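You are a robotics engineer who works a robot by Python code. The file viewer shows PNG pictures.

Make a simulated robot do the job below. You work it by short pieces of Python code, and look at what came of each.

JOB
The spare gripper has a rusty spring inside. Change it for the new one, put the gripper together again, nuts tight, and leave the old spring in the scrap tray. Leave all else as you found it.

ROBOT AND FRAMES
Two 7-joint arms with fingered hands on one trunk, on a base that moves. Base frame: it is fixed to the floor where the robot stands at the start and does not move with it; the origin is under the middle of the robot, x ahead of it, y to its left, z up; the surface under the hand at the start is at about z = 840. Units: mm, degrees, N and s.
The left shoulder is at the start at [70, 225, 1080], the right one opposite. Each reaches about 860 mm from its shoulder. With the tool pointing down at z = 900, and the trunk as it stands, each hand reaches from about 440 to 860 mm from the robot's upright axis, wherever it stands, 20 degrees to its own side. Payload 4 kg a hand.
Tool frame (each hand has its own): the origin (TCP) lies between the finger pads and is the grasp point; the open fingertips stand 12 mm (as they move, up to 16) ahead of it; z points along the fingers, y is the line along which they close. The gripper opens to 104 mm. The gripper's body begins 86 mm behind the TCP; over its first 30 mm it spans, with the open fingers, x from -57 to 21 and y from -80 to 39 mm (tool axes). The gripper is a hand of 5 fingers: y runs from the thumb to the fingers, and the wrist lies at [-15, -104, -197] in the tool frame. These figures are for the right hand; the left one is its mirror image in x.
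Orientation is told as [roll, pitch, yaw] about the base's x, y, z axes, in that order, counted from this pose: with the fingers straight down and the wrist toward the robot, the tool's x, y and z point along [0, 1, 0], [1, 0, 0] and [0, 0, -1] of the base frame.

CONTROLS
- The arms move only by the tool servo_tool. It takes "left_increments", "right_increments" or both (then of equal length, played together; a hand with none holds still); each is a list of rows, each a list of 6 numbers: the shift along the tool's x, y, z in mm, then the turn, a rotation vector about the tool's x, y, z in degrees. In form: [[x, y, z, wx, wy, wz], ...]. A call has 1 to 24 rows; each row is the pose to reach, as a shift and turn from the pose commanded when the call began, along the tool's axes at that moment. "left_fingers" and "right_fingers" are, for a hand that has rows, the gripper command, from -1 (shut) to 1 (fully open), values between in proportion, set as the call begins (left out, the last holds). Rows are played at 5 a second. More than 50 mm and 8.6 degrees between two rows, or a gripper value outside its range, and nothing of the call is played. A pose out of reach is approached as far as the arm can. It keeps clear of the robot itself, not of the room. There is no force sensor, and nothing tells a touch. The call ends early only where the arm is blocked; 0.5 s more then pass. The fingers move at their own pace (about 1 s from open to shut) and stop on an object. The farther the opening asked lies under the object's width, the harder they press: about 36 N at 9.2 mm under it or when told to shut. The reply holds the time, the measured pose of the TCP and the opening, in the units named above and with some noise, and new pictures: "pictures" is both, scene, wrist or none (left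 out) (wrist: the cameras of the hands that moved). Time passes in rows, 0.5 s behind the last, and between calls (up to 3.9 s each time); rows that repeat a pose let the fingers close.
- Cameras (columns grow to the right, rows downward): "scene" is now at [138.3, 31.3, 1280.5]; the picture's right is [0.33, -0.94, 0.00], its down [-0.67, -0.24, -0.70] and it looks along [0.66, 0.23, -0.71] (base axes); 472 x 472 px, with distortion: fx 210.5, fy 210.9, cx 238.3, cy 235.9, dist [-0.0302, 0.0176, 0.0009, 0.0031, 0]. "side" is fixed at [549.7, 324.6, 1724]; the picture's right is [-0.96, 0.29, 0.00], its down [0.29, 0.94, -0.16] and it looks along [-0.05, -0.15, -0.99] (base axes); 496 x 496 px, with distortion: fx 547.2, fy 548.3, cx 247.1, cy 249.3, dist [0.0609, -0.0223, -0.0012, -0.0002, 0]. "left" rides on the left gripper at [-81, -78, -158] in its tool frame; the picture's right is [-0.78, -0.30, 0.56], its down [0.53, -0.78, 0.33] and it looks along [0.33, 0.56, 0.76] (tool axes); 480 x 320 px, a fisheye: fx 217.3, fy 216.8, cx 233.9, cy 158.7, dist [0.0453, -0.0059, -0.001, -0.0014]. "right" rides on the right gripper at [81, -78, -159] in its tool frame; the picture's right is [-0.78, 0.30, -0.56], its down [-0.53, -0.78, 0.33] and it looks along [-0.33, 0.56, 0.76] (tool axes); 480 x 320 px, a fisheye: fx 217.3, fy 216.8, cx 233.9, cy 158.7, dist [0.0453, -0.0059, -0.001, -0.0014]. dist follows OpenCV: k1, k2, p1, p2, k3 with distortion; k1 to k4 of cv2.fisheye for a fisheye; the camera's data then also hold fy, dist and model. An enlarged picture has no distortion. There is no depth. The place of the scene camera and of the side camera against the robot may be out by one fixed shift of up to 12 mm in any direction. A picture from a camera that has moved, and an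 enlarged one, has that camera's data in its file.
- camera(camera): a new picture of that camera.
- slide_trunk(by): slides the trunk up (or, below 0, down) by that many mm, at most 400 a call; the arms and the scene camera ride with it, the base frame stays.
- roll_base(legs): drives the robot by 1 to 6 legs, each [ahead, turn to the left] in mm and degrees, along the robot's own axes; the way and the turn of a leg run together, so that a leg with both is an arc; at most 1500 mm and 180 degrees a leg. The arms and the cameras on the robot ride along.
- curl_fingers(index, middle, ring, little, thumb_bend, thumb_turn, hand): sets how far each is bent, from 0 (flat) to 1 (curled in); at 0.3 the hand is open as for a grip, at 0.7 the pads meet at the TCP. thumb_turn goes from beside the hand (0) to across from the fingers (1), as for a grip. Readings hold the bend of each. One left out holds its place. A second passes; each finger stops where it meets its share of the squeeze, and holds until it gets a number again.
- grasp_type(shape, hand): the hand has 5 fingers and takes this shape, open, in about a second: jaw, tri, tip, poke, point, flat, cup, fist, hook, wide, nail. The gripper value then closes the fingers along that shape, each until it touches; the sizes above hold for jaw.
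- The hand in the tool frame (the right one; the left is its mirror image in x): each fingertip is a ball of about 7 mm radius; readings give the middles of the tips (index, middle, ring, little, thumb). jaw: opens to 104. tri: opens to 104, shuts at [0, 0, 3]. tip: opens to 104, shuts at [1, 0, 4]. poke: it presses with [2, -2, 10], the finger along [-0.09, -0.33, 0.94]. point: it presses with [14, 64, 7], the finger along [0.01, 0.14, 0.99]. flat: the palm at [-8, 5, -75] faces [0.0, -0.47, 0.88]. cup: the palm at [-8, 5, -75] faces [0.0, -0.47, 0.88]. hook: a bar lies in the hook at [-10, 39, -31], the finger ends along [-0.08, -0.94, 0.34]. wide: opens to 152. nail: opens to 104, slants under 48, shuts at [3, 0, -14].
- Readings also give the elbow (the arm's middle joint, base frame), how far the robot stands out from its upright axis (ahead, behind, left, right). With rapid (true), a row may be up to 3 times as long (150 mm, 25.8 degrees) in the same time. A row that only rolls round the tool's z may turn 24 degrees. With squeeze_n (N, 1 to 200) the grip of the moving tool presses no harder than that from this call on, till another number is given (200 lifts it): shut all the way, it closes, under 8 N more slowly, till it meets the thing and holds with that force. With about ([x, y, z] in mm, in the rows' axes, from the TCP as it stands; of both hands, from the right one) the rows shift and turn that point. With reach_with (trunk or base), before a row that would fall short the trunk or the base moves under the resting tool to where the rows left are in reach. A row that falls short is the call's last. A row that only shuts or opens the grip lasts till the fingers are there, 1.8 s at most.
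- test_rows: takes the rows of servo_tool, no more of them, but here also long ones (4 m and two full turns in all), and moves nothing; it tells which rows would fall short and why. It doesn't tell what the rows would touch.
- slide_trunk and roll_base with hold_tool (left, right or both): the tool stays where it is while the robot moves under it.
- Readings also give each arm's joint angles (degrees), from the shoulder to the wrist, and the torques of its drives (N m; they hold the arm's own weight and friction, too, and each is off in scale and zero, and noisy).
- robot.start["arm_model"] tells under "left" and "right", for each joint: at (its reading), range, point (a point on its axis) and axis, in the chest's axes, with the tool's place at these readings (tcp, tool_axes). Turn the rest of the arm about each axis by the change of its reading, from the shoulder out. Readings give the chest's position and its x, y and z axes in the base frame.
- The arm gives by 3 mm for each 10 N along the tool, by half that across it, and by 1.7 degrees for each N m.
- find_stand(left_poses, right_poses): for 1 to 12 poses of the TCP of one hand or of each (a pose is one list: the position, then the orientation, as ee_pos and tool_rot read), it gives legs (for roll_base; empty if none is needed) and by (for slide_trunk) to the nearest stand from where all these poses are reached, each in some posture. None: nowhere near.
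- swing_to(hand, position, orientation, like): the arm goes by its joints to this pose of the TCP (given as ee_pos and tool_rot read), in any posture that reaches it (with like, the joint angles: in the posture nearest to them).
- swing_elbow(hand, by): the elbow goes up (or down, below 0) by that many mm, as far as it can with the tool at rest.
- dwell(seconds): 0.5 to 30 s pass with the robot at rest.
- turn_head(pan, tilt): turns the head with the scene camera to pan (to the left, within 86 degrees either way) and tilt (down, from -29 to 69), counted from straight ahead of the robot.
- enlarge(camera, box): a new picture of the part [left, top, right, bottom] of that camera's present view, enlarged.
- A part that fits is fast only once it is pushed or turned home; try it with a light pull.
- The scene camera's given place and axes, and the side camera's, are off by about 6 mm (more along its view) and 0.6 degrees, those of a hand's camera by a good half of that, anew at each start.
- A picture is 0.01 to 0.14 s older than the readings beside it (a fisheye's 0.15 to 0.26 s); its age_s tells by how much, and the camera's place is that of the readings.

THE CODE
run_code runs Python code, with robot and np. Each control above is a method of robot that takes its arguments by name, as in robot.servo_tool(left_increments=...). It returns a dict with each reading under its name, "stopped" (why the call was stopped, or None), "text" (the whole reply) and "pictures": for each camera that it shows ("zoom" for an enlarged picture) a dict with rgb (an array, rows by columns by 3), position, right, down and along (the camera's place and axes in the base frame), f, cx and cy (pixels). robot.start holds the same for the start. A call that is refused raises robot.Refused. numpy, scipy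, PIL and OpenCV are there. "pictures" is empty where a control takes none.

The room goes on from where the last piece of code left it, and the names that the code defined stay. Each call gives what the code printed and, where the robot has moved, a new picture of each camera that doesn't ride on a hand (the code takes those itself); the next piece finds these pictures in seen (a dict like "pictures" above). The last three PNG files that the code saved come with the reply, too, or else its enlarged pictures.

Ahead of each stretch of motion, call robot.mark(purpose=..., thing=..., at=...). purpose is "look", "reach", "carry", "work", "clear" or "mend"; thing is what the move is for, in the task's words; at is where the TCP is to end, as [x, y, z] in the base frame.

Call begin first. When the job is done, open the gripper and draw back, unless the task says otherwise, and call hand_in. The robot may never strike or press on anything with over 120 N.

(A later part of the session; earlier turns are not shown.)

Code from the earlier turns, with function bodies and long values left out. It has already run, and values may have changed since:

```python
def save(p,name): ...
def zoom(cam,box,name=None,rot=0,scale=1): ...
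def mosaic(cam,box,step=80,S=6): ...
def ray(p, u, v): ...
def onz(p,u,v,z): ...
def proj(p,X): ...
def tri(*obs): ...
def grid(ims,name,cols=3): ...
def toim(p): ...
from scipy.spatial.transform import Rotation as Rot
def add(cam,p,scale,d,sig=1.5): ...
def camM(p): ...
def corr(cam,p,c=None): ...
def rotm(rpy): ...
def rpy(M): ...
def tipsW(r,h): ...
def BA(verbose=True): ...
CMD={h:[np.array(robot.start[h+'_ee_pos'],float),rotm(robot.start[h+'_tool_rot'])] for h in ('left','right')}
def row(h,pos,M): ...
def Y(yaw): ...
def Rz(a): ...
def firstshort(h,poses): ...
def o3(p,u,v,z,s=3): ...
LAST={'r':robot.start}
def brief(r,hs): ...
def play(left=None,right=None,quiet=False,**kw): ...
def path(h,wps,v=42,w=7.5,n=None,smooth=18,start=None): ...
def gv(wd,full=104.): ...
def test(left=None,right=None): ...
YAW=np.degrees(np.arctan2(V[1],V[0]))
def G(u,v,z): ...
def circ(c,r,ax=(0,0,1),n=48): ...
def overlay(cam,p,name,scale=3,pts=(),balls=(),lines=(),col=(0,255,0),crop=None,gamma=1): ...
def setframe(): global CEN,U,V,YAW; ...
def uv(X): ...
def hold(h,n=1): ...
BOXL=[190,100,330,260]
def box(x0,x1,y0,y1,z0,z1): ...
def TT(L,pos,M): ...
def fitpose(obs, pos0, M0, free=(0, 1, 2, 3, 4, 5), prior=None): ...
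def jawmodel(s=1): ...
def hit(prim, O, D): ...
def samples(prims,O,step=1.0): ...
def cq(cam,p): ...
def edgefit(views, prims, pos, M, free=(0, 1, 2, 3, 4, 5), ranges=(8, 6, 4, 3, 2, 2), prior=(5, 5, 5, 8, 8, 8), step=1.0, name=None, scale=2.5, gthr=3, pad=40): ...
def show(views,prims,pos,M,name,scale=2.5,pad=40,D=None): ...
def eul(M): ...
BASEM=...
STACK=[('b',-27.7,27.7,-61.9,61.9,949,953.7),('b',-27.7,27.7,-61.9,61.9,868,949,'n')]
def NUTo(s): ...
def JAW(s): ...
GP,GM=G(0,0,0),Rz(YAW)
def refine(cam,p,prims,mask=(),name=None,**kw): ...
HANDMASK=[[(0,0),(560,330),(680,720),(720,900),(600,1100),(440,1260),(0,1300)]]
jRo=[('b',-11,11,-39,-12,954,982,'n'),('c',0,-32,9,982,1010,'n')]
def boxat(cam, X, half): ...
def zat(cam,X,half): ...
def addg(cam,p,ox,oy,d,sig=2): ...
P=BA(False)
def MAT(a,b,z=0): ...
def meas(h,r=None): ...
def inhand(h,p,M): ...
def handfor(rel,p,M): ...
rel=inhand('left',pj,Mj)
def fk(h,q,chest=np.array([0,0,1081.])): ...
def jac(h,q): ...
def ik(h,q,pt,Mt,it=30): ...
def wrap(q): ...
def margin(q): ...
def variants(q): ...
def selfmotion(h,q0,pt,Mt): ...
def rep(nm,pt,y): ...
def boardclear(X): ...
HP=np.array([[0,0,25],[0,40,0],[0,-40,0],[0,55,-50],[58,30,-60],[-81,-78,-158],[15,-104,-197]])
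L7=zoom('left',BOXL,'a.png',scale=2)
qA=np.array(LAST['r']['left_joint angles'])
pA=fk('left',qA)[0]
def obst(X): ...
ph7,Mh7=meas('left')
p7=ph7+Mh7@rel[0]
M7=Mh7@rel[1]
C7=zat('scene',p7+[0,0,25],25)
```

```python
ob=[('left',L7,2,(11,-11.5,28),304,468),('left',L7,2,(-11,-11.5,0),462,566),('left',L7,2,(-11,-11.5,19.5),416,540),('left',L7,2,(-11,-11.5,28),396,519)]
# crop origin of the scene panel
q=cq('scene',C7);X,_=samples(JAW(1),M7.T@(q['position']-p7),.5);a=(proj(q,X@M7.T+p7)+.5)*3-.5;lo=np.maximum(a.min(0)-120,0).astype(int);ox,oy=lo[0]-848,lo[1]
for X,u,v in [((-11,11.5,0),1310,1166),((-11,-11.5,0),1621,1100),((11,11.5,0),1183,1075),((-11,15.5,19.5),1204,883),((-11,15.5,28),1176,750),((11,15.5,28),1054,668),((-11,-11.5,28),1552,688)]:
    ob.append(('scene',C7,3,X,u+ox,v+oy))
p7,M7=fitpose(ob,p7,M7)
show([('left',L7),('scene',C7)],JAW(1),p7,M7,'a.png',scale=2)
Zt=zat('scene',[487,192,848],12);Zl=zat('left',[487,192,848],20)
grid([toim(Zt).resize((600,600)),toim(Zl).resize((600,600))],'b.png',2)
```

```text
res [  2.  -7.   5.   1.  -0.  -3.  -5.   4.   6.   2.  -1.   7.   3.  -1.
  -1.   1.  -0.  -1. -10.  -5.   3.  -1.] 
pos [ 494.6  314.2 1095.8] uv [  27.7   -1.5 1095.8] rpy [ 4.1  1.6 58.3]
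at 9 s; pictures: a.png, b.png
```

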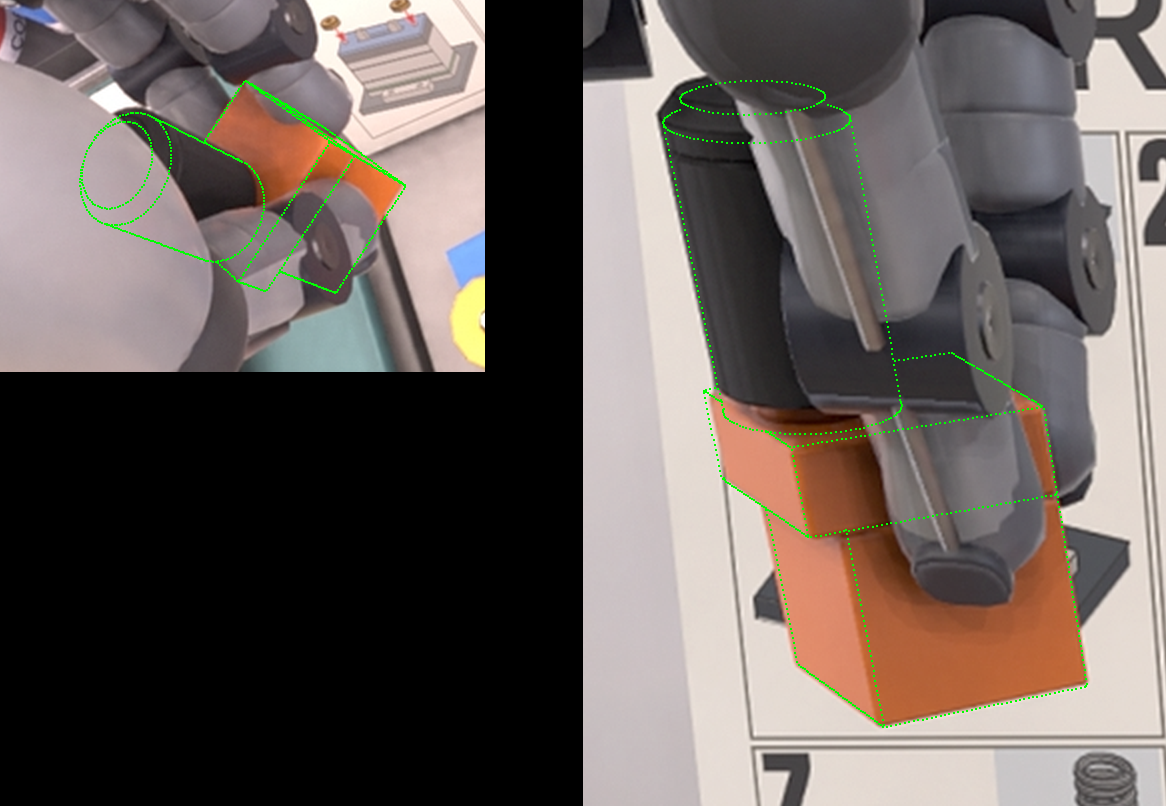

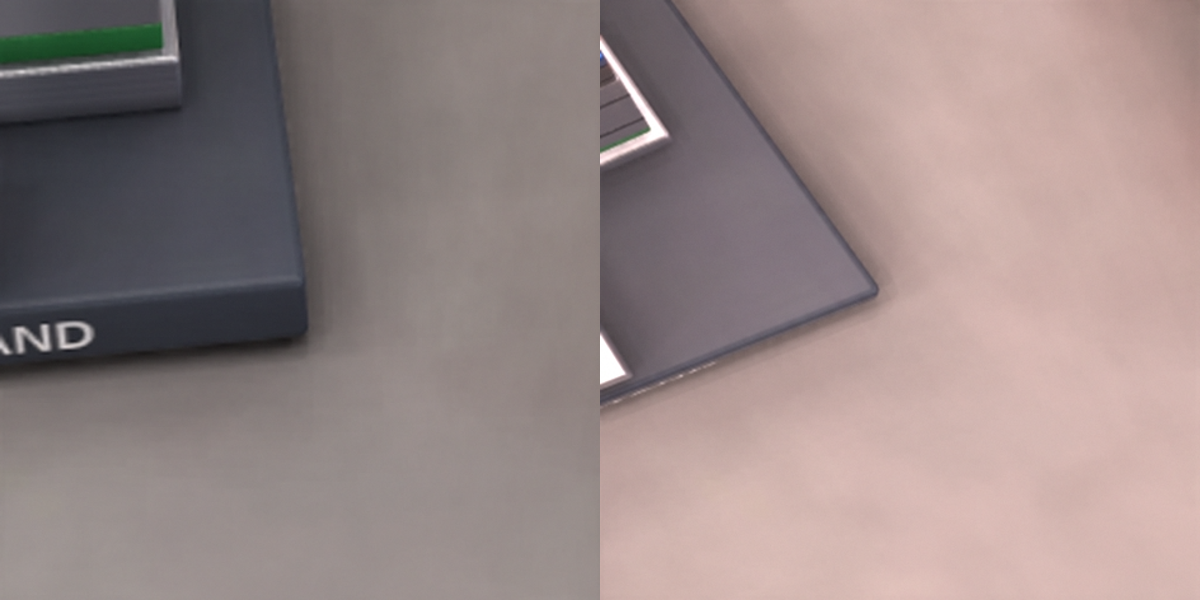

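```python
q=corr('scene',Zt);s_=600/472
def zvert(q,u,v,xy):
    o,d=ray(q,u,v);t=((np.array(xy)-o[:2])@d[:2])/(d[:2]@d[:2]);return (o+t*d)[2]
print(zvert(q,303/s_,280/s_,P['pFR'][:2]),zvert(q,306/s_,336/s_,P['pFR'][:2]))
TZ=843.0
rel=inhand('left',p7,M7);print(rel[0])
SLOT_JL=np.array([597,184,TZ])
ph,Mh=handfor(rel,SLOT_JL+[0,0,7],Rz(58));e=rpy(Mh);print(ph,e)
pl=path('left',[(np.array([565,205,1075]),e),(np.r_[ph[:2]+[-3,0],990],e),(ph+[0,0,30],e),(ph,e)],v=40)
t=test(pl);print(np.array([p for p,_ in pl]).round(0))
assert 'every row' in t
robot.mark(purpose='carry',thing='left jaw to the table beside the stand',at=[float(x) for x in ph-[0,0,7]])
r=play(pl,squeeze_n=10)
p8,M8=meas('left');p8,M8=p8+M8@rel[0],M8@rel[1]
L8=zoom('left',BOXL);C8=zat('scene',p8+[0,0,20],22)
show([('left',L8),('scene',C8)],JAW(1),p8,M8,'a.png',scale=2.5,pad=100)
```

```text
853.4227578250046 841.9488656847934
[ 3.53104757 -1.28116065 24.51922875]
[597.94441931 181.78735834 874.68834821] [-2.63488643 -3.35631151 27.03511576]
10 every row is in reach
[[ 503.  302. 1120.]
 [ 518.  274. 1116.]
 [ 539.  239. 1102.]
 [ 561.  209. 1080.]
 [ 581.  191. 1046.]
 [ 593.  183. 1005.]
 [ 597.  182.  962.]
 [ 598.  182.  918.]
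 [ 598.  182.  886.]
 [ 598.  182.  875.]]
t=12.0 left pos [597.3 182.2 873.5] rot [-2.7, -3.4, 26.9] dpos [-0.6  0.4 -1.2] drot [-0.  -0.1 -0.1] w 12.8 stopped None
   tips [[-8.8, 9.7, 3.7], [8.2, 17.4, 4.1], [24.7, -4.8, -66.7], [36.7, -5.4, -71.4], [-0.9, -14.0, 2.7]] q [-65.2, 146.7, 55.0, 105.2, 62.1, -68.9, 107.5] tau [16.84, 1.08, 6.54, -2.24, -0.79, -0.09, 0.02]
at 12 s; pictures: scene, side, a.png
```

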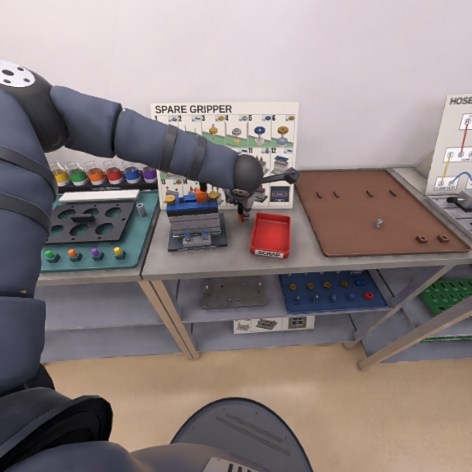

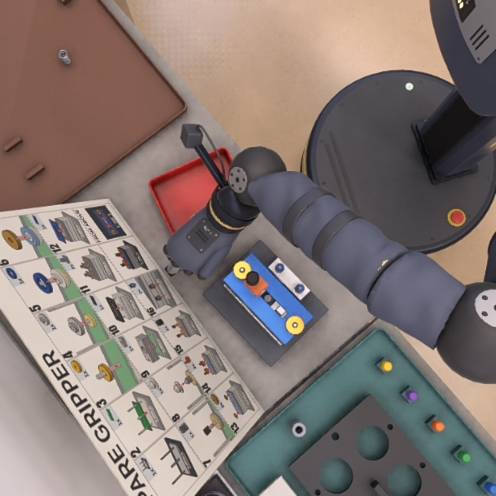

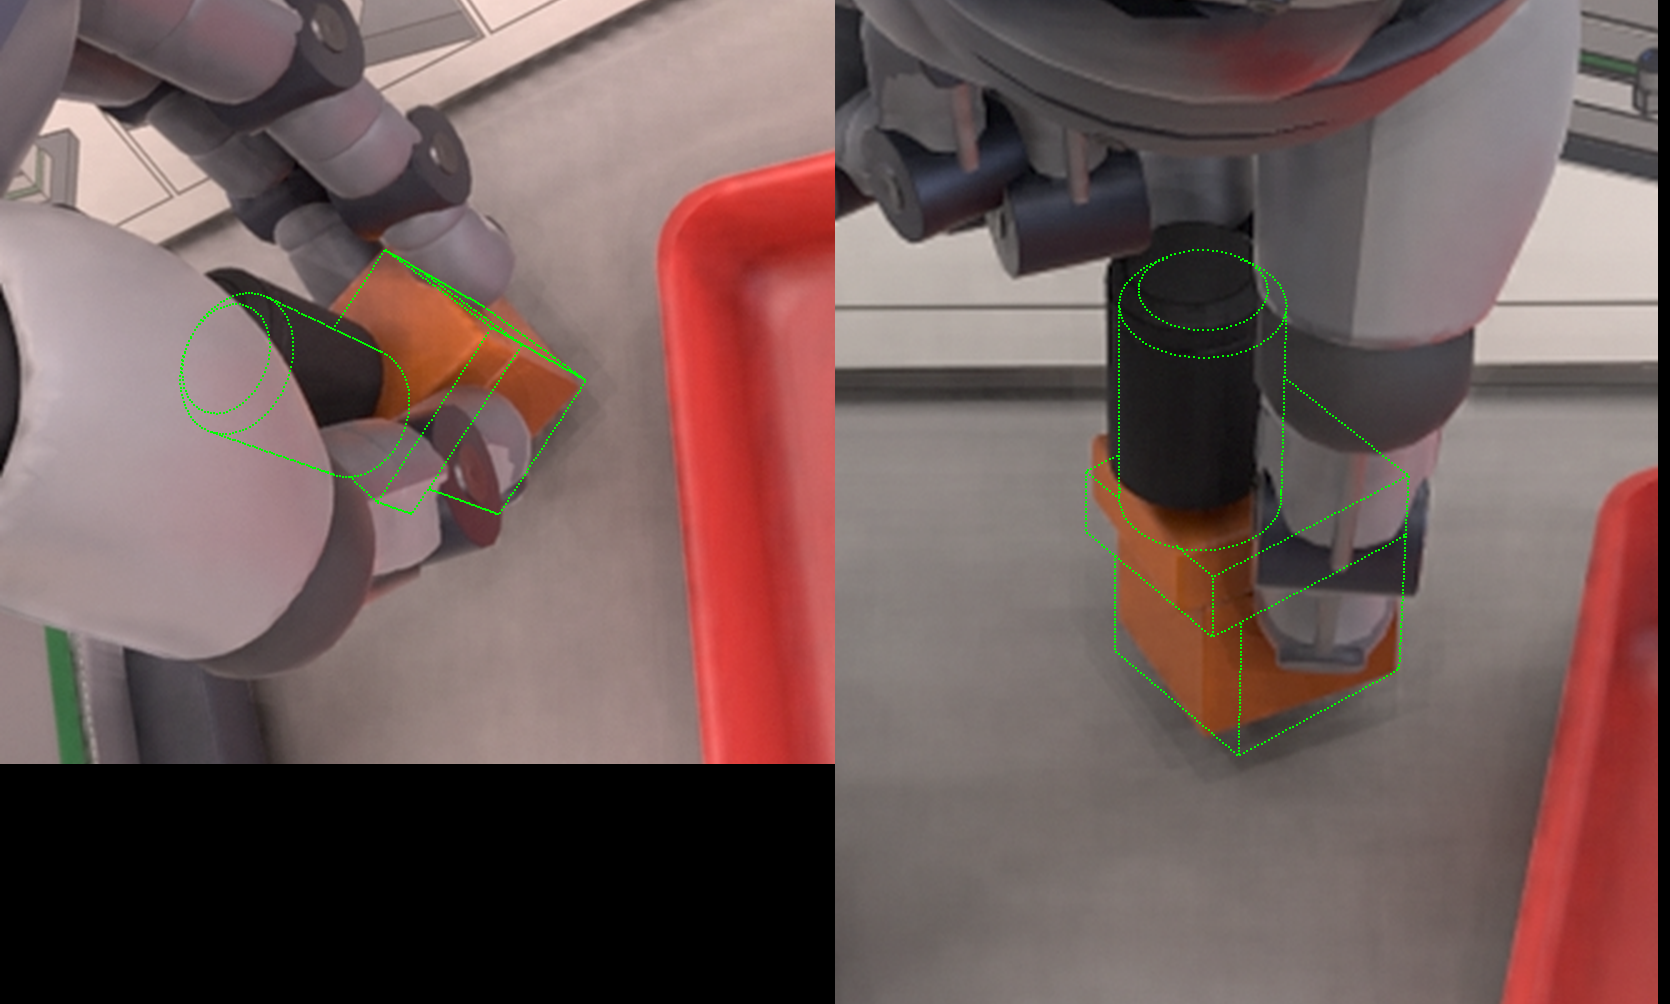

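```python
fm=[[(0,0),(560,330),(640,700),(600,790),(470,700),(300,680),(220,720),(380,900),(560,850),(630,930),(560,1070),(440,1260),(0,1300)]]
best=None
p9,M9,i=edgefit([('left',L8,fm),('scene',C8)],JAW(1),p8+[0,1,1],Rot.from_euler('xyz',[0,2,46],degrees=True).as_matrix(),ranges=(10,10,8,8,6,6,4,3,2,2),name='a.png',scale=2.5);print(p9.round(1),eul(M9),i)
test([(CMD['left'][0]-[0,0,9],CMD['left'][1])])
```

```text
[598.  185.1 849.5] [-0.2  0.9 47.1] n=455 med=0.45
1 every row is in reach
at 12 s; pictures: scene, side, a.png
```

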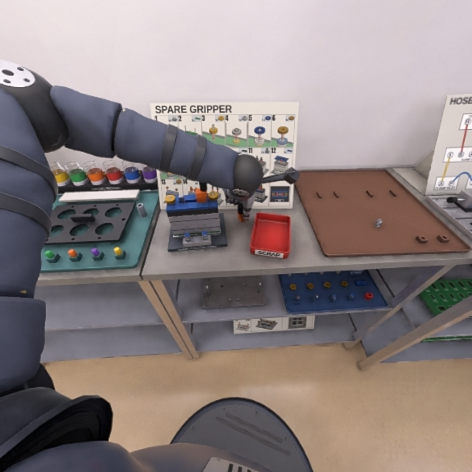

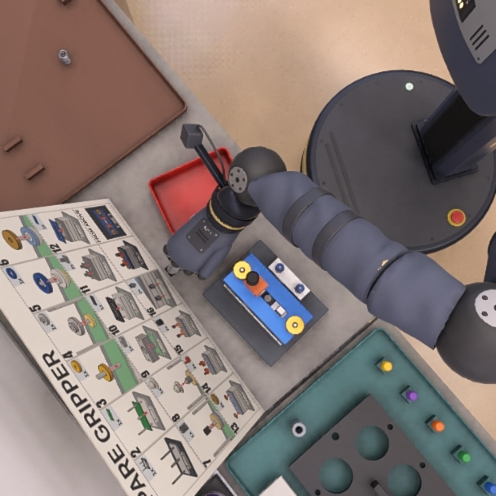

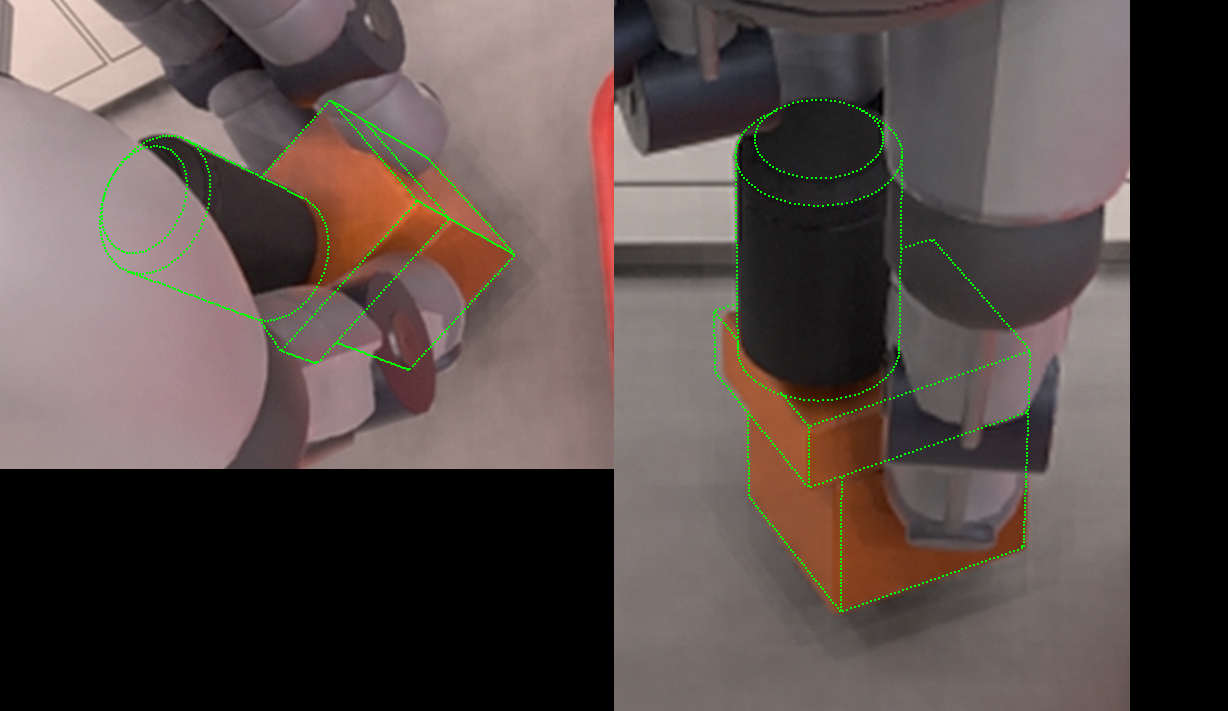

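```python
p0,M0=CMD['left']
r=play([(p0-[0,0,d],M0) for d in (4,7,8.3)])
C9=zat('scene',p9+[0,0,15],22)
p10,M10,i=edgefit([('scene',C9)],JAW(1),p9-[0,0,7.5],M9,free=(2,),name='a.png');print(p10,i)
robot.mark(purpose='clear',thing='left jaw',at=[598.,182.,1000.])
r=play(hold('left',1),left_fingers=gv(46))
L10=zoom('left',BOXL);C10=zat('scene',p9+[0,0,15],22)
p10,M10,i=edgefit([('left',L10),('scene',C10)],JAW(1),p10,M9,ranges=(10,8,6,4,3,2,2),name='b.png');print(p10.round(1),eul(M10),i)
```

```text
t=12.9 left pos [598.4 183.1 866.4] rot [-2.7, -3.4, 26.9] dpos [0.5 1.3 0. ] drot [-0.  -0.1 -0.1] w 12.8 stopped None
   tips [[-8.8, 9.7, 3.7], [7.9, 15.2, 4.1], [24.7, -4.8, -66.7], [36.7, -5.4, -71.4], [-0.9, -14.0, 2.7]] q [-66.0, 146.8, 54.4, 105.0, 61.1, -68.4, 108.3] tau [16.33, 1.84, 6.78, -2.16, -0.8, -0.1, 0.03]
[598.02444811 185.12435463 841.89258617] n=202 med=0.57
t=14.6 left pos [598.3 183.1 866.5] rot [-2.7, -3.4, 26.9] dpos [0.4 1.3 0.1] drot [-0.  -0.1 -0.1] w 45.9 stopped None
   tips [[-8.7, 28.9, 2.9], [7.2, 29.5, 3.8], [24.9, -7.0, -55.4], [36.0, -8.9, -63.4], [0.3, -29.7, 3.3]] q [-66.0, 146.8, 54.4, 105.1, 61.1, -68.4, 108.2] tau [16.32, 1.16, 6.5, -2.04, -0.72, -0.15, 0.05]
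[596.9 187.7 841.1] [ 0.9 -0.8 48.6] n=557 med=0.47
at 15 s; pictures: scene, side, a.png, b.png
```

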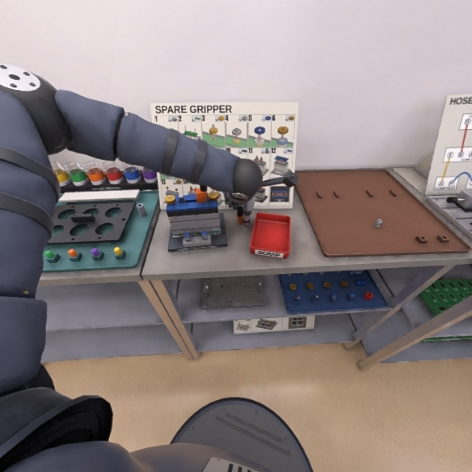

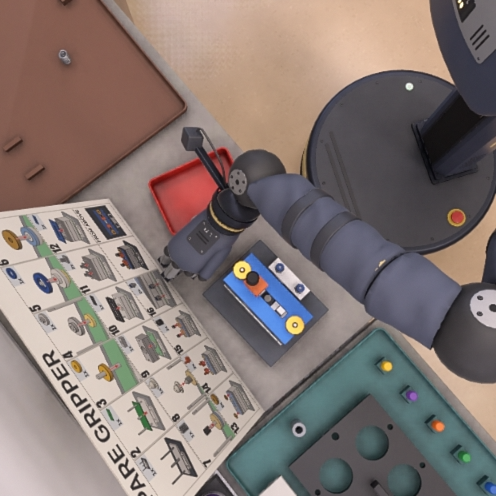

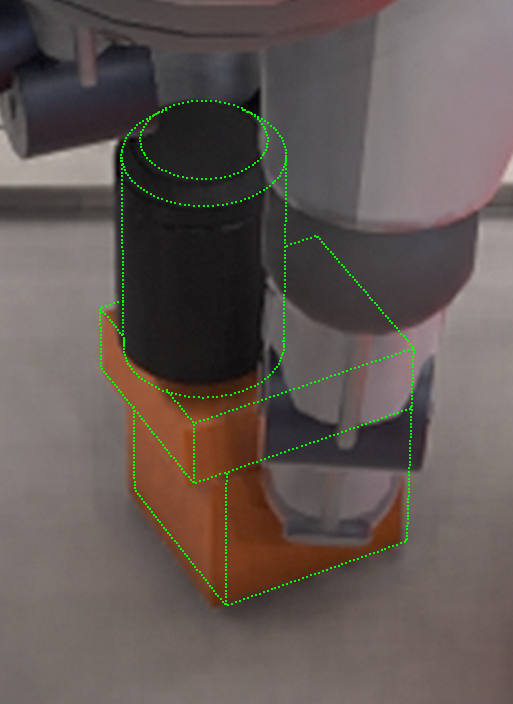

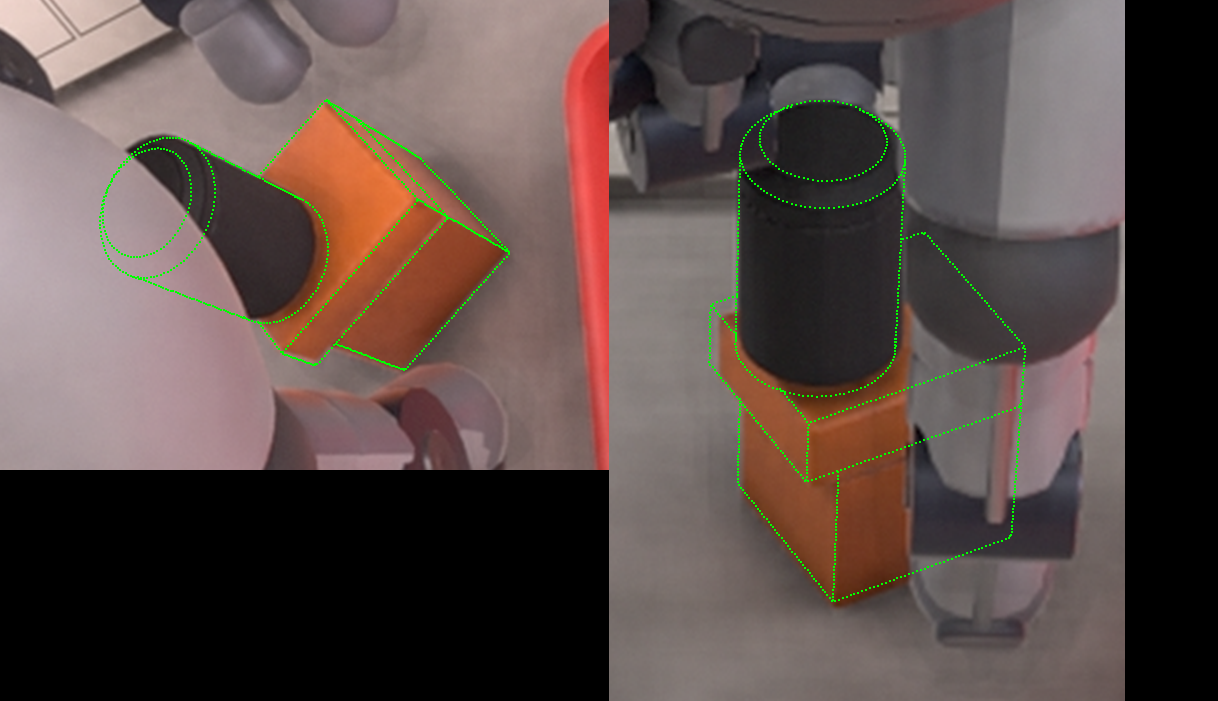

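```python
JL_POS,JL_YAW=p10.copy(),48.6
p0,M0=CMD['left'];e0=rpy(M0)
pl=path('left',[(p0+[0,0,50],e0),(np.array([575,190,1020]),20),(np.array([470,260,1100]),10)],v=45)
t=test(pl);print(np.array([p for p,_ in pl]).round(0))
assert 'every row' in t
robot.mark(purpose='clear',thing='left jaw',at=[470.,260.,1100.])
r=play(pl)
qA=np.array(r['left_joint angles']);pA=fk('left',qA)[0]
for pB,yB in [([420,260,1085],-20),([440,260,1085],0),([460,260,1085],10),([440,280,1090],10),([450,240,1090],0),([470,250,1090],20),([440,260,1100],10)]:
  pB=np.array(pB,float)
  s=[x for x in selfmotion('left',qA,pB,Y(yB)) if x[0][1]<90 and margin(x[0])>8];s.sort(key=lambda x:x[0][0])
  for qB,el in s[::max(1,len(s)//3)]:
    tr=[fk('left',qA+(qB-qA)*t) for t in np.linspace(0,1,21)]
    dev=max(np.linalg.norm(x[0]-pA-np.clip((x[0]-pA)@(pB-pA)/((pB-pA)@(pB-pA)),0,1)*(pB-pA)) for x in tr)
    print(pB,yB,qB.round(0),'dev',round(dev),'sink',round(min(pA[2],pB[2])-min(x[0][2] for x in tr)),'clear',round(min(obst(x[0]+HP@x[1].T).min() for x in tr)))
```

```text
9 every row is in reach
[[ 598.  182.  877.]
 [ 598.  182.  911.]
 [ 594.  183.  955.]
 [ 583.  187.  998.]
 [ 565.  195. 1037.]
 [ 537.  213. 1066.]
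 [ 505.  236. 1087.]
 [ 479.  254. 1097.]
 [ 470.  260. 1100.]]
t=16.9 left pos [ 470.7  258.7 1101.2] rot [0.0, 0.0, 9.9] dpos [ 0.7 -1.3  1.2] drot [ 0.   0.  -0.1] w 46.2 stopped None
   tips [[-9.1, 29.2, 2.7], [7.2, 29.5, 3.8], [24.9, -7.0, -55.4], [36.1, -8.6, -61.5], [0.3, -29.7, 3.3]] q [-34.4, 121.4, 66.8, 117.0, 92.3, -84.5, 64.3] tau [9.17, 6.74, 6.32, -3.99, -0.6, 0.34, -0.03]
[ 420.  260. 1085.] -20 [  77.   61.  -29.  124.   89. -106.   35.] dev 144 sink 21 clear 51
[ 420.  260. 1085.] -20 [104.  72. -63. 124.  96. -90.  35.] dev 138 sink 16 clear 52
[ 420.  260. 1085.] -20 [135.  73. -98. 124. 101. -81.  33.] dev 141 sink 18 clear 49
[ 420.  260. 1085.] -20 [ 160.   70. -127.  124.  105.  -72.   31.] dev 138 sink 22 clear 43
[ 440.  260. 1085.] 0 [  92.   62.  -49.  124.   82. -107.   55.] dev 156 sink 29 clear 35
[ 440.  260. 1085.] 0 [116.  67. -77. 124.  88. -95.  56.] dev 152 sink 26 clear 34
[ 440.  260. 1085.] 0 [ 141.   67. -106.  124.   93.  -84.   56.] dev 147 sink 27 clear 32
[ 440.  260. 1085.] 0 [ 160.   62. -129.  124.   98.  -74.   55.] dev 139 sink 29 clear 29
[ 460.  260. 1085.] 10 [ 102.   60.  -63.  121.   79. -106.   65.] dev 168 sink 37 clear 18
[ 460.  260. 1085.] 10 [121.  63. -85. 121.  85. -96.  66.] dev 162 sink 35 clear 19
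[ 460.  260. 1085.] 10 [ 141.   62. -108.  121.   90.  -87.   66.] dev 155 sink 36 clear 19
[ 460.  260. 1085.] 10 [ 155.   58. -125.  121.   94.  -79.   66.] dev 146 sink 37 clear 18
[ 440.  280. 1090.] 10 [ 104.   65.  -62.  123.   83. -106.   63.] dev 143 sink 32 clear 36
[ 440.  280. 1090.] 10 [123.  67. -85. 123.  87. -98.  64.] dev 139 sink 32 clear 34
[ 440.  280. 1090.] 10 [ 143.   67. -108.  123.   91.  -89.   64.] dev 134 sink 34 clear 30
[ 440.  280. 1090.] 10 [ 158.   63. -125.  123.   94.  -82.   63.] dev 128 sink 36 clear 28
[ 450.  240. 1090.] 0 [  97.   58.  -55.  122.   82. -106.   58.] dev 167 sink 36 clear 28
[ 450.  240. 1090.] 0 [121.  63. -83. 122.  88. -93.  59.] dev 159 sink 32 clear 29
[ 450.  240. 1090.] 0 [ 145.   61. -112.  122.   94.  -81.   59.] dev 151 sink 32 clear 30
[ 470.  250. 1090.] 20 [ 117.   57.  -81.  119.   81. -104.   77.] dev 174 sink 48 clear 11
[ 470.  250. 1090.] 20 [ 136.   56. -104.  119.   87.  -93.   78.] dev 164 sink 47 clear 11
[ 470.  250. 1090.] 20 [ 150.   53. -120.  119.   92.  -85.   78.] dev 154 sink 47 clear 13
[ 440.  260. 1100.] 10 [ 109.   62.  -67.  123.   84. -106.   66.] dev 159 sink 40 clear 38
[ 440.  260. 1100.] 10 [129.  64. -90. 123.  89. -97.  67.] dev 154 sink 38 clear 36
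[ 440.  260. 1100.] 10 [ 148.   62. -113.  123.   94.  -87.   66.] dev 147 sink 40 clear 33
[ 440.  260. 1100.] 10 [ 162.   58. -129.  123.   98.  -79.   66.] dev 139 sink 41 clear 33
at 17 s; pictures: scene, side
```

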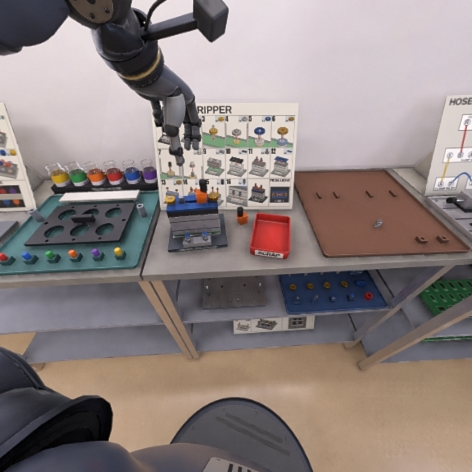

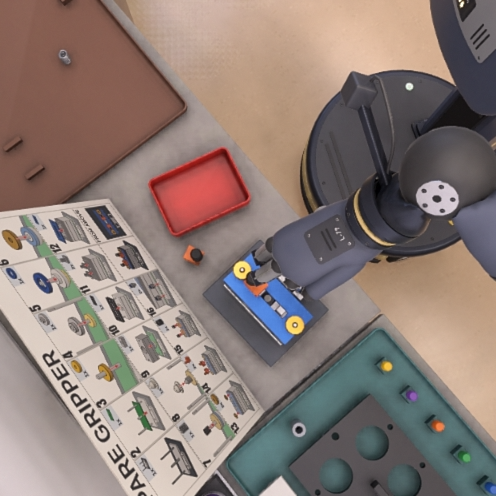

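```python
robot.mark(purpose='reach',thing='right jaw of the spare gripper',at=[float(x) for x in G(-25,0,978)])
try:
    r=robot.swing_to(hand='left',position=[440,265,1090],orientation=[0,0,0],like=[120,68,-82,124,89,-94,56])
    CMD['left']=[np.array([440,265,1090.]),Y(0)];LAST['r']=r;brief(r,['left']);print(r['text'])
    r=robot.grasp_type(shape='tip',hand='left');LAST['r']=r;brief(r,['left'])
except robot.Refused as e: print('refused',e)
```

```text
t=22.4 left pos [ 439.8  264.5 1088.9] rot [-0.3, -0.1, -0.1] dpos [-0.2 -0.5 -1.1] drot [-0.3 -0.1 -0.1] w 46.2 stopped None
   tips [[-9.1, 29.2, 2.7], [7.2, 29.5, 3.8], [24.9, -7.0, -55.4], [36.1, -8.6, -61.5], [0.3, -29.7, 3.3]] q [116.5, 67.6, -77.0, 123.1, 88.6, -94.7, 55.1] tau [9.69, -3.26, 6.28, -2.92, -0.53, 0.51, -0.02]
time_s: 22.4
left_ee_pos: [439.8, 264.5, 1088.9]
left_tool_rot: [-0.3, -0.1, -0.1]
left_grip_width: 46.2
left_shape: tri
left_bend: [0.53, 0.52, 0.95, 0.97, 0.52, 1.0]
left_fingertips: [[-9.1, 29.2, 2.7], [7.2, 29.5, 3.8], [24.9, -7.0, -55.4], [36.1, -8.6, -61.5], [0.3, -29.7, 3.3]]
left_joint angles: [116.5, 67.6, -77.0, 123.1, 88.6, -94.7, 55.1]
left_joint torques: [9.69, -3.26, 6.28, -2.92, -0.53, 0.51, -0.02]
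left_elbow: [198.4, 523.0, 1150.3]
right_ee_pos: [449.8, -340.0, 1083.9]
right_tool_rot: [0.0, 0.0, -0.1]
right_grip_width: 103.5
right_shape: jaw
right_bend: [0.3, 0.3, 0.3, 0.3, 0.3, 0.97]
right_fingertips: [[5.9, 57.9, 2.7], [-11.2, 58.5, 3.3], [-28.2, 58.7, 0.4], [-42.9, 57.4, -19.3], [0.3, -58.4, 2.6]]
right_joint angles: [114.7, 77.1, -77.4, 118.1, -92.1, 91.8, -139.4]
right_joint torques: [7.58, -3.21, 5.75, -4.11, -0.39, -0.44, 0.06]
right_elbow: [149.2, -542.8, 1124.9]
trunk travel left (down, up): [-575.0, 365.0]
robot x, y, heading: [-4.2, -2.4, 0.4]
stands out: [526.0, 270.0, 593.0, 612.0]
chest position: [-0.9, -0.4, 1081.3]
chest axes: [[1.0, 0.0, -0.0001], [0.0, 1.0, 0.0], [0.0001, 0.0, 1.0]]
head pan, tilt: [19.4, 45.5]
t=23.3 left pos [ 439.8  264.6 1089.1] rot [-0.3, -0.1, -0.1] dpos [-0.2 -0.4 -0.9] drot [-0.3 -0.1 -0.1] w 93.5 stopped None
   tips [[0.3, 58.6, 1.6], [9.0, -3.5, -44.7], [24.9, -7.0, -55.4], [36.1, -8.6, -61.5], [0.7, -58.6, 2.3]] q [116.5, 67.6, -76.9, 123.1, 88.6, -94.7, 55.1] tau [9.51, -3.5, 5.85, -2.56, -0.59, 0.5, 0.02]
at 23 s; pictures: scene, side
```

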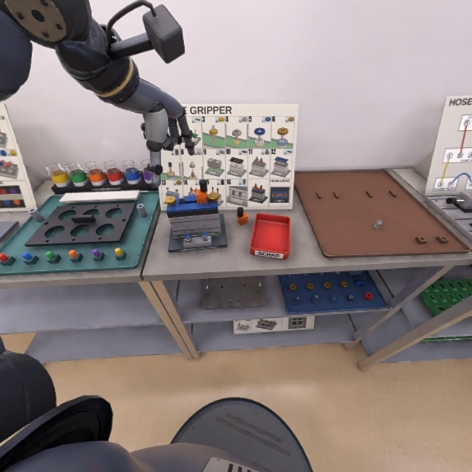

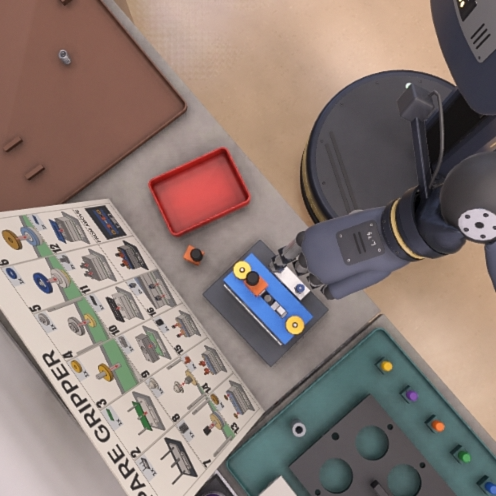

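```python
CMD['left']=[np.array([440,265,1090.]),Y(0)]
tg=G(-24.5,0,979)
pl=path('left',[(G(-24.5,-8,1045),YAW),(tg+[0,0,30],YAW),(tg+[0,0,1],YAW)],v=36)+[(tg,Y(YAW))]
t=test(pl);assert 'every row' in t
r=play(pl,left_fingers=gv(42),squeeze_n=20)
L11=zoom('left',BOXL);C11=zoom('scene',[160,160,240,240])
T=tipsW(r,'left');print(uv(T))
ST1=BASEM+STACK+NUTo(1)+NUTo(-1)
refine('left',L11,ST1+jRo,HANDMASK);refine('scene',C11,ST1+jRo)
a=overlay('left',L11,None,scale=2,balls=[(t,7) for t in T],lines=TT(jawmodel(-1),G(-24,0,954),GM));b=overlay('scene',C11,None,scale=2,balls=[(t,7) for t in T],lines=TT(jawmodel(-1),G(-24,0,954),GM));grid([a,b],'a.png',2)
```

```text
9 every row is in reach
t=27.7 left pos [519.7 268.4 978.9] rot [-0.2, 0.1, 27.2] dpos [-0.1 -0.  -0.1] drot [-0.2 -0.  -0. ] w 41.1 stopped None
   tips [[0.9, 28.6, 4.5], [9.3, -4.5, -47.0], [23.5, -7.3, -54.5], [36.7, -8.1, -60.8], [-0.3, -28.8, 3.1]] q [105.2, 57.9, -89.6, 118.3, 66.4, -95.2, 84.1] tau [12.34, -1.29, 7.09, -1.1, -0.75, 0.05, 0.04]
[[-2.3600e+01  2.8500e+01  9.7430e+02]
 [-1.5000e+01 -4.5000e+00  1.0259e+03]
 [-8.0000e-01 -7.3000e+00  1.0333e+03]
 [ 1.2400e+01 -8.1000e+00  1.0396e+03]
 [-2.4800e+01 -2.8900e+01  9.7590e+02]]
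refine left object seen shifted by (u,v,z) [ 1.  -1.   0.3] rot [-0.02  0.11  0.01] n=546 med=0.31
refine scene object seen shifted by (u,v,z) [ 0.  -2.3  0.5] rot [ 0.2  -0.35 -0.04] n=559 med=0.45
at 28 s; pictures: scene, side, a.png
```

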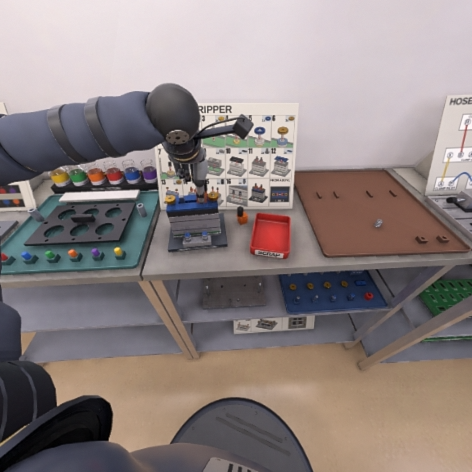

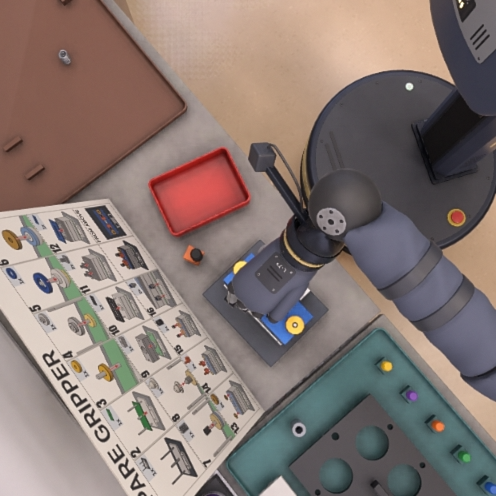

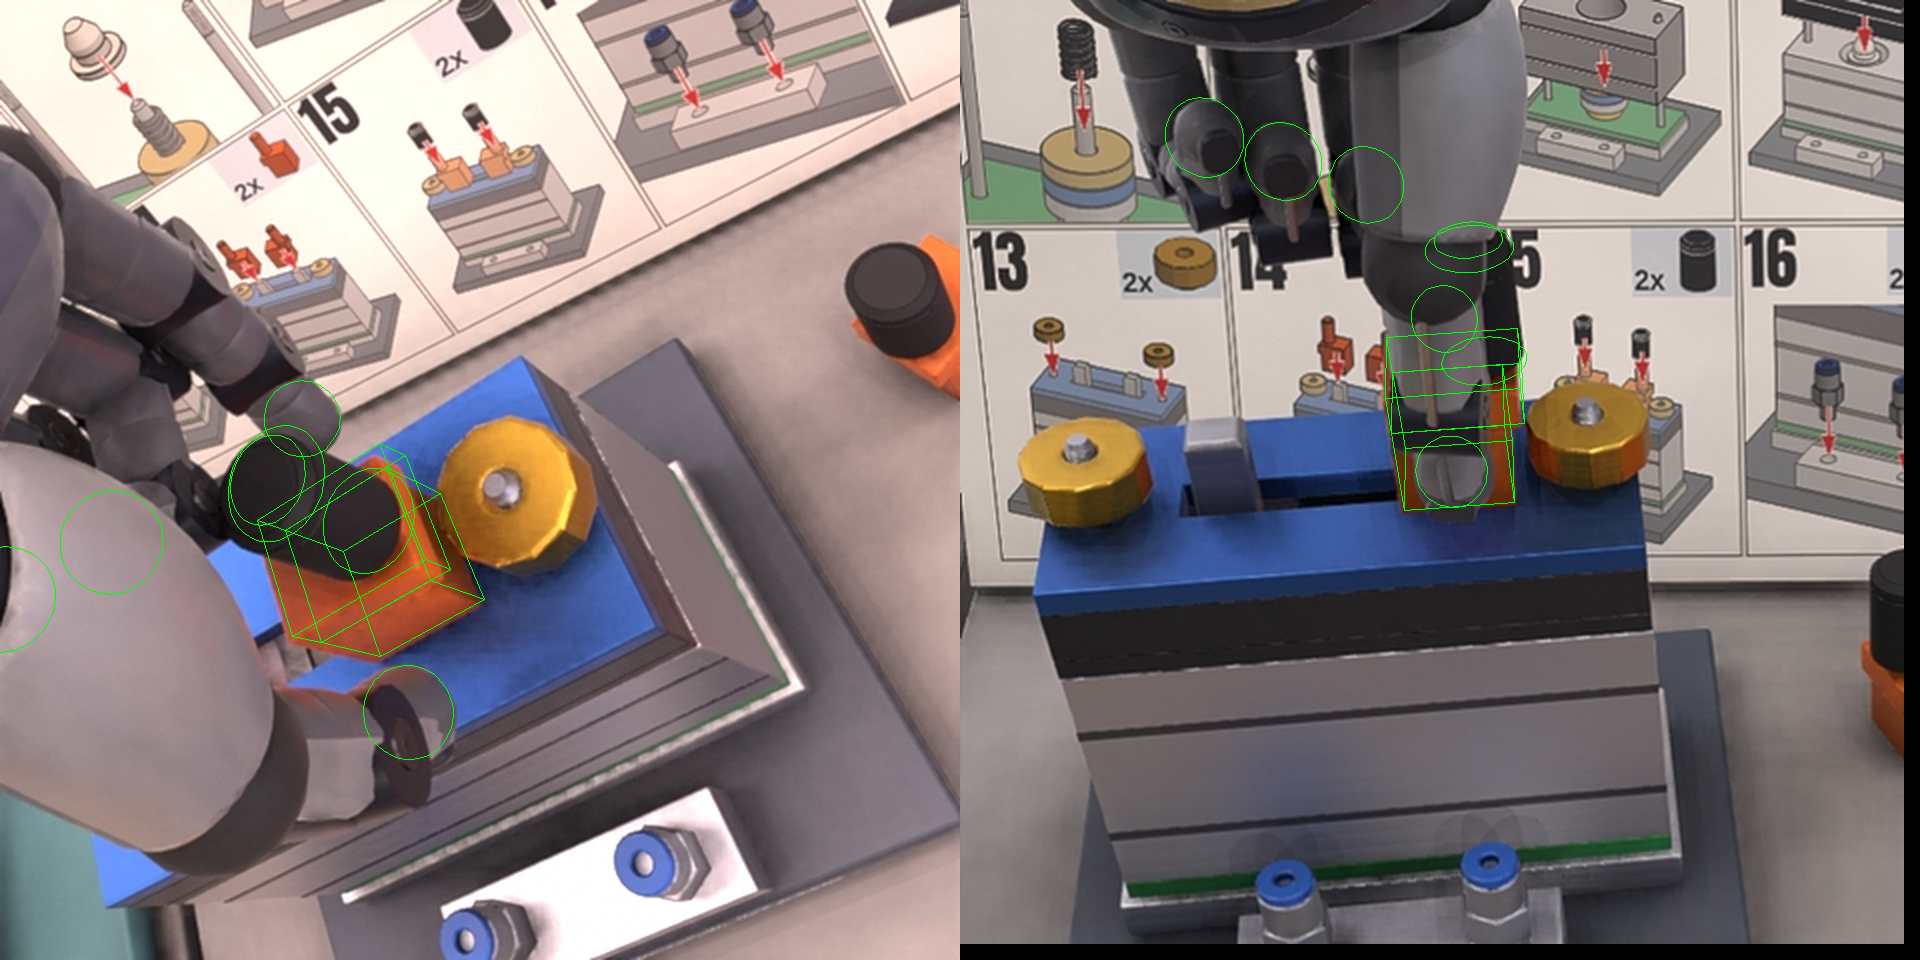

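```python
r=play(hold('left',1),left_fingers=-1,squeeze_n=18)
L12=zoom('left',BOXL);r12=r
JR_take=[CMD['left'][0].copy(),CMD['left'][1].copy()]
robot.mark(purpose='work',thing='right jaw: pull off its slider',at=[float(x) for x in G(-24.5,0,1008)])
p0=CMD['left'][0].copy()
r=play([(p0+[0,0,d],Y(YAW)) for d in (2,5,9,15,22,27,29)])
L13=zoom('left',BOXL);C13=zoom('scene',[160,160,240,240]);r13=r
grid([toim(L12).resize((800,800)),toim(L13).resize((800,800)),toim(C13).resize((800,800))],'a.png',2)
```

```text
t=29.4 left pos [519.9 268.5 978.7] rot [-0.2, 0.1, 27.2] dpos [ 0.1  0.1 -0.3] drot [-0.2 -0.  -0. ] w 15.0 stopped None
   tips [[0.4, 13.8, 4.2], [9.3, -3.1, -52.0], [23.2, -6.5, -60.5], [35.7, -7.6, -66.8], [-0.1, -16.2, 3.7]] q [105.1, 57.9, -89.6, 118.3, 66.3, -95.2, 84.1] tau [12.82, -1.78, 7.33, -1.02, -0.5, 0.15, 0.01]
t=31.2 left pos [ 520.1  266.1 1007.8] rot [-0.2, 0.1, 27.2] dpos [ 0.3 -2.3 -0.2] drot [-0.2 -0.  -0. ] w 14.9 stopped None
   tips [[0.4, 13.8, 4.2], [8.2, -2.6, -59.1], [25.1, -4.8, -65.4], [36.6, -4.9, -71.1], [-0.1, -16.2, 3.7]] q [108.7, 56.9, -88.7, 116.3, 69.7, -97.2, 82.3] tau [12.77, -2.54, 7.36, -2.03, -0.68, 0.09, -0.06]
at 31 s; pictures: scene, side, a.png
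```

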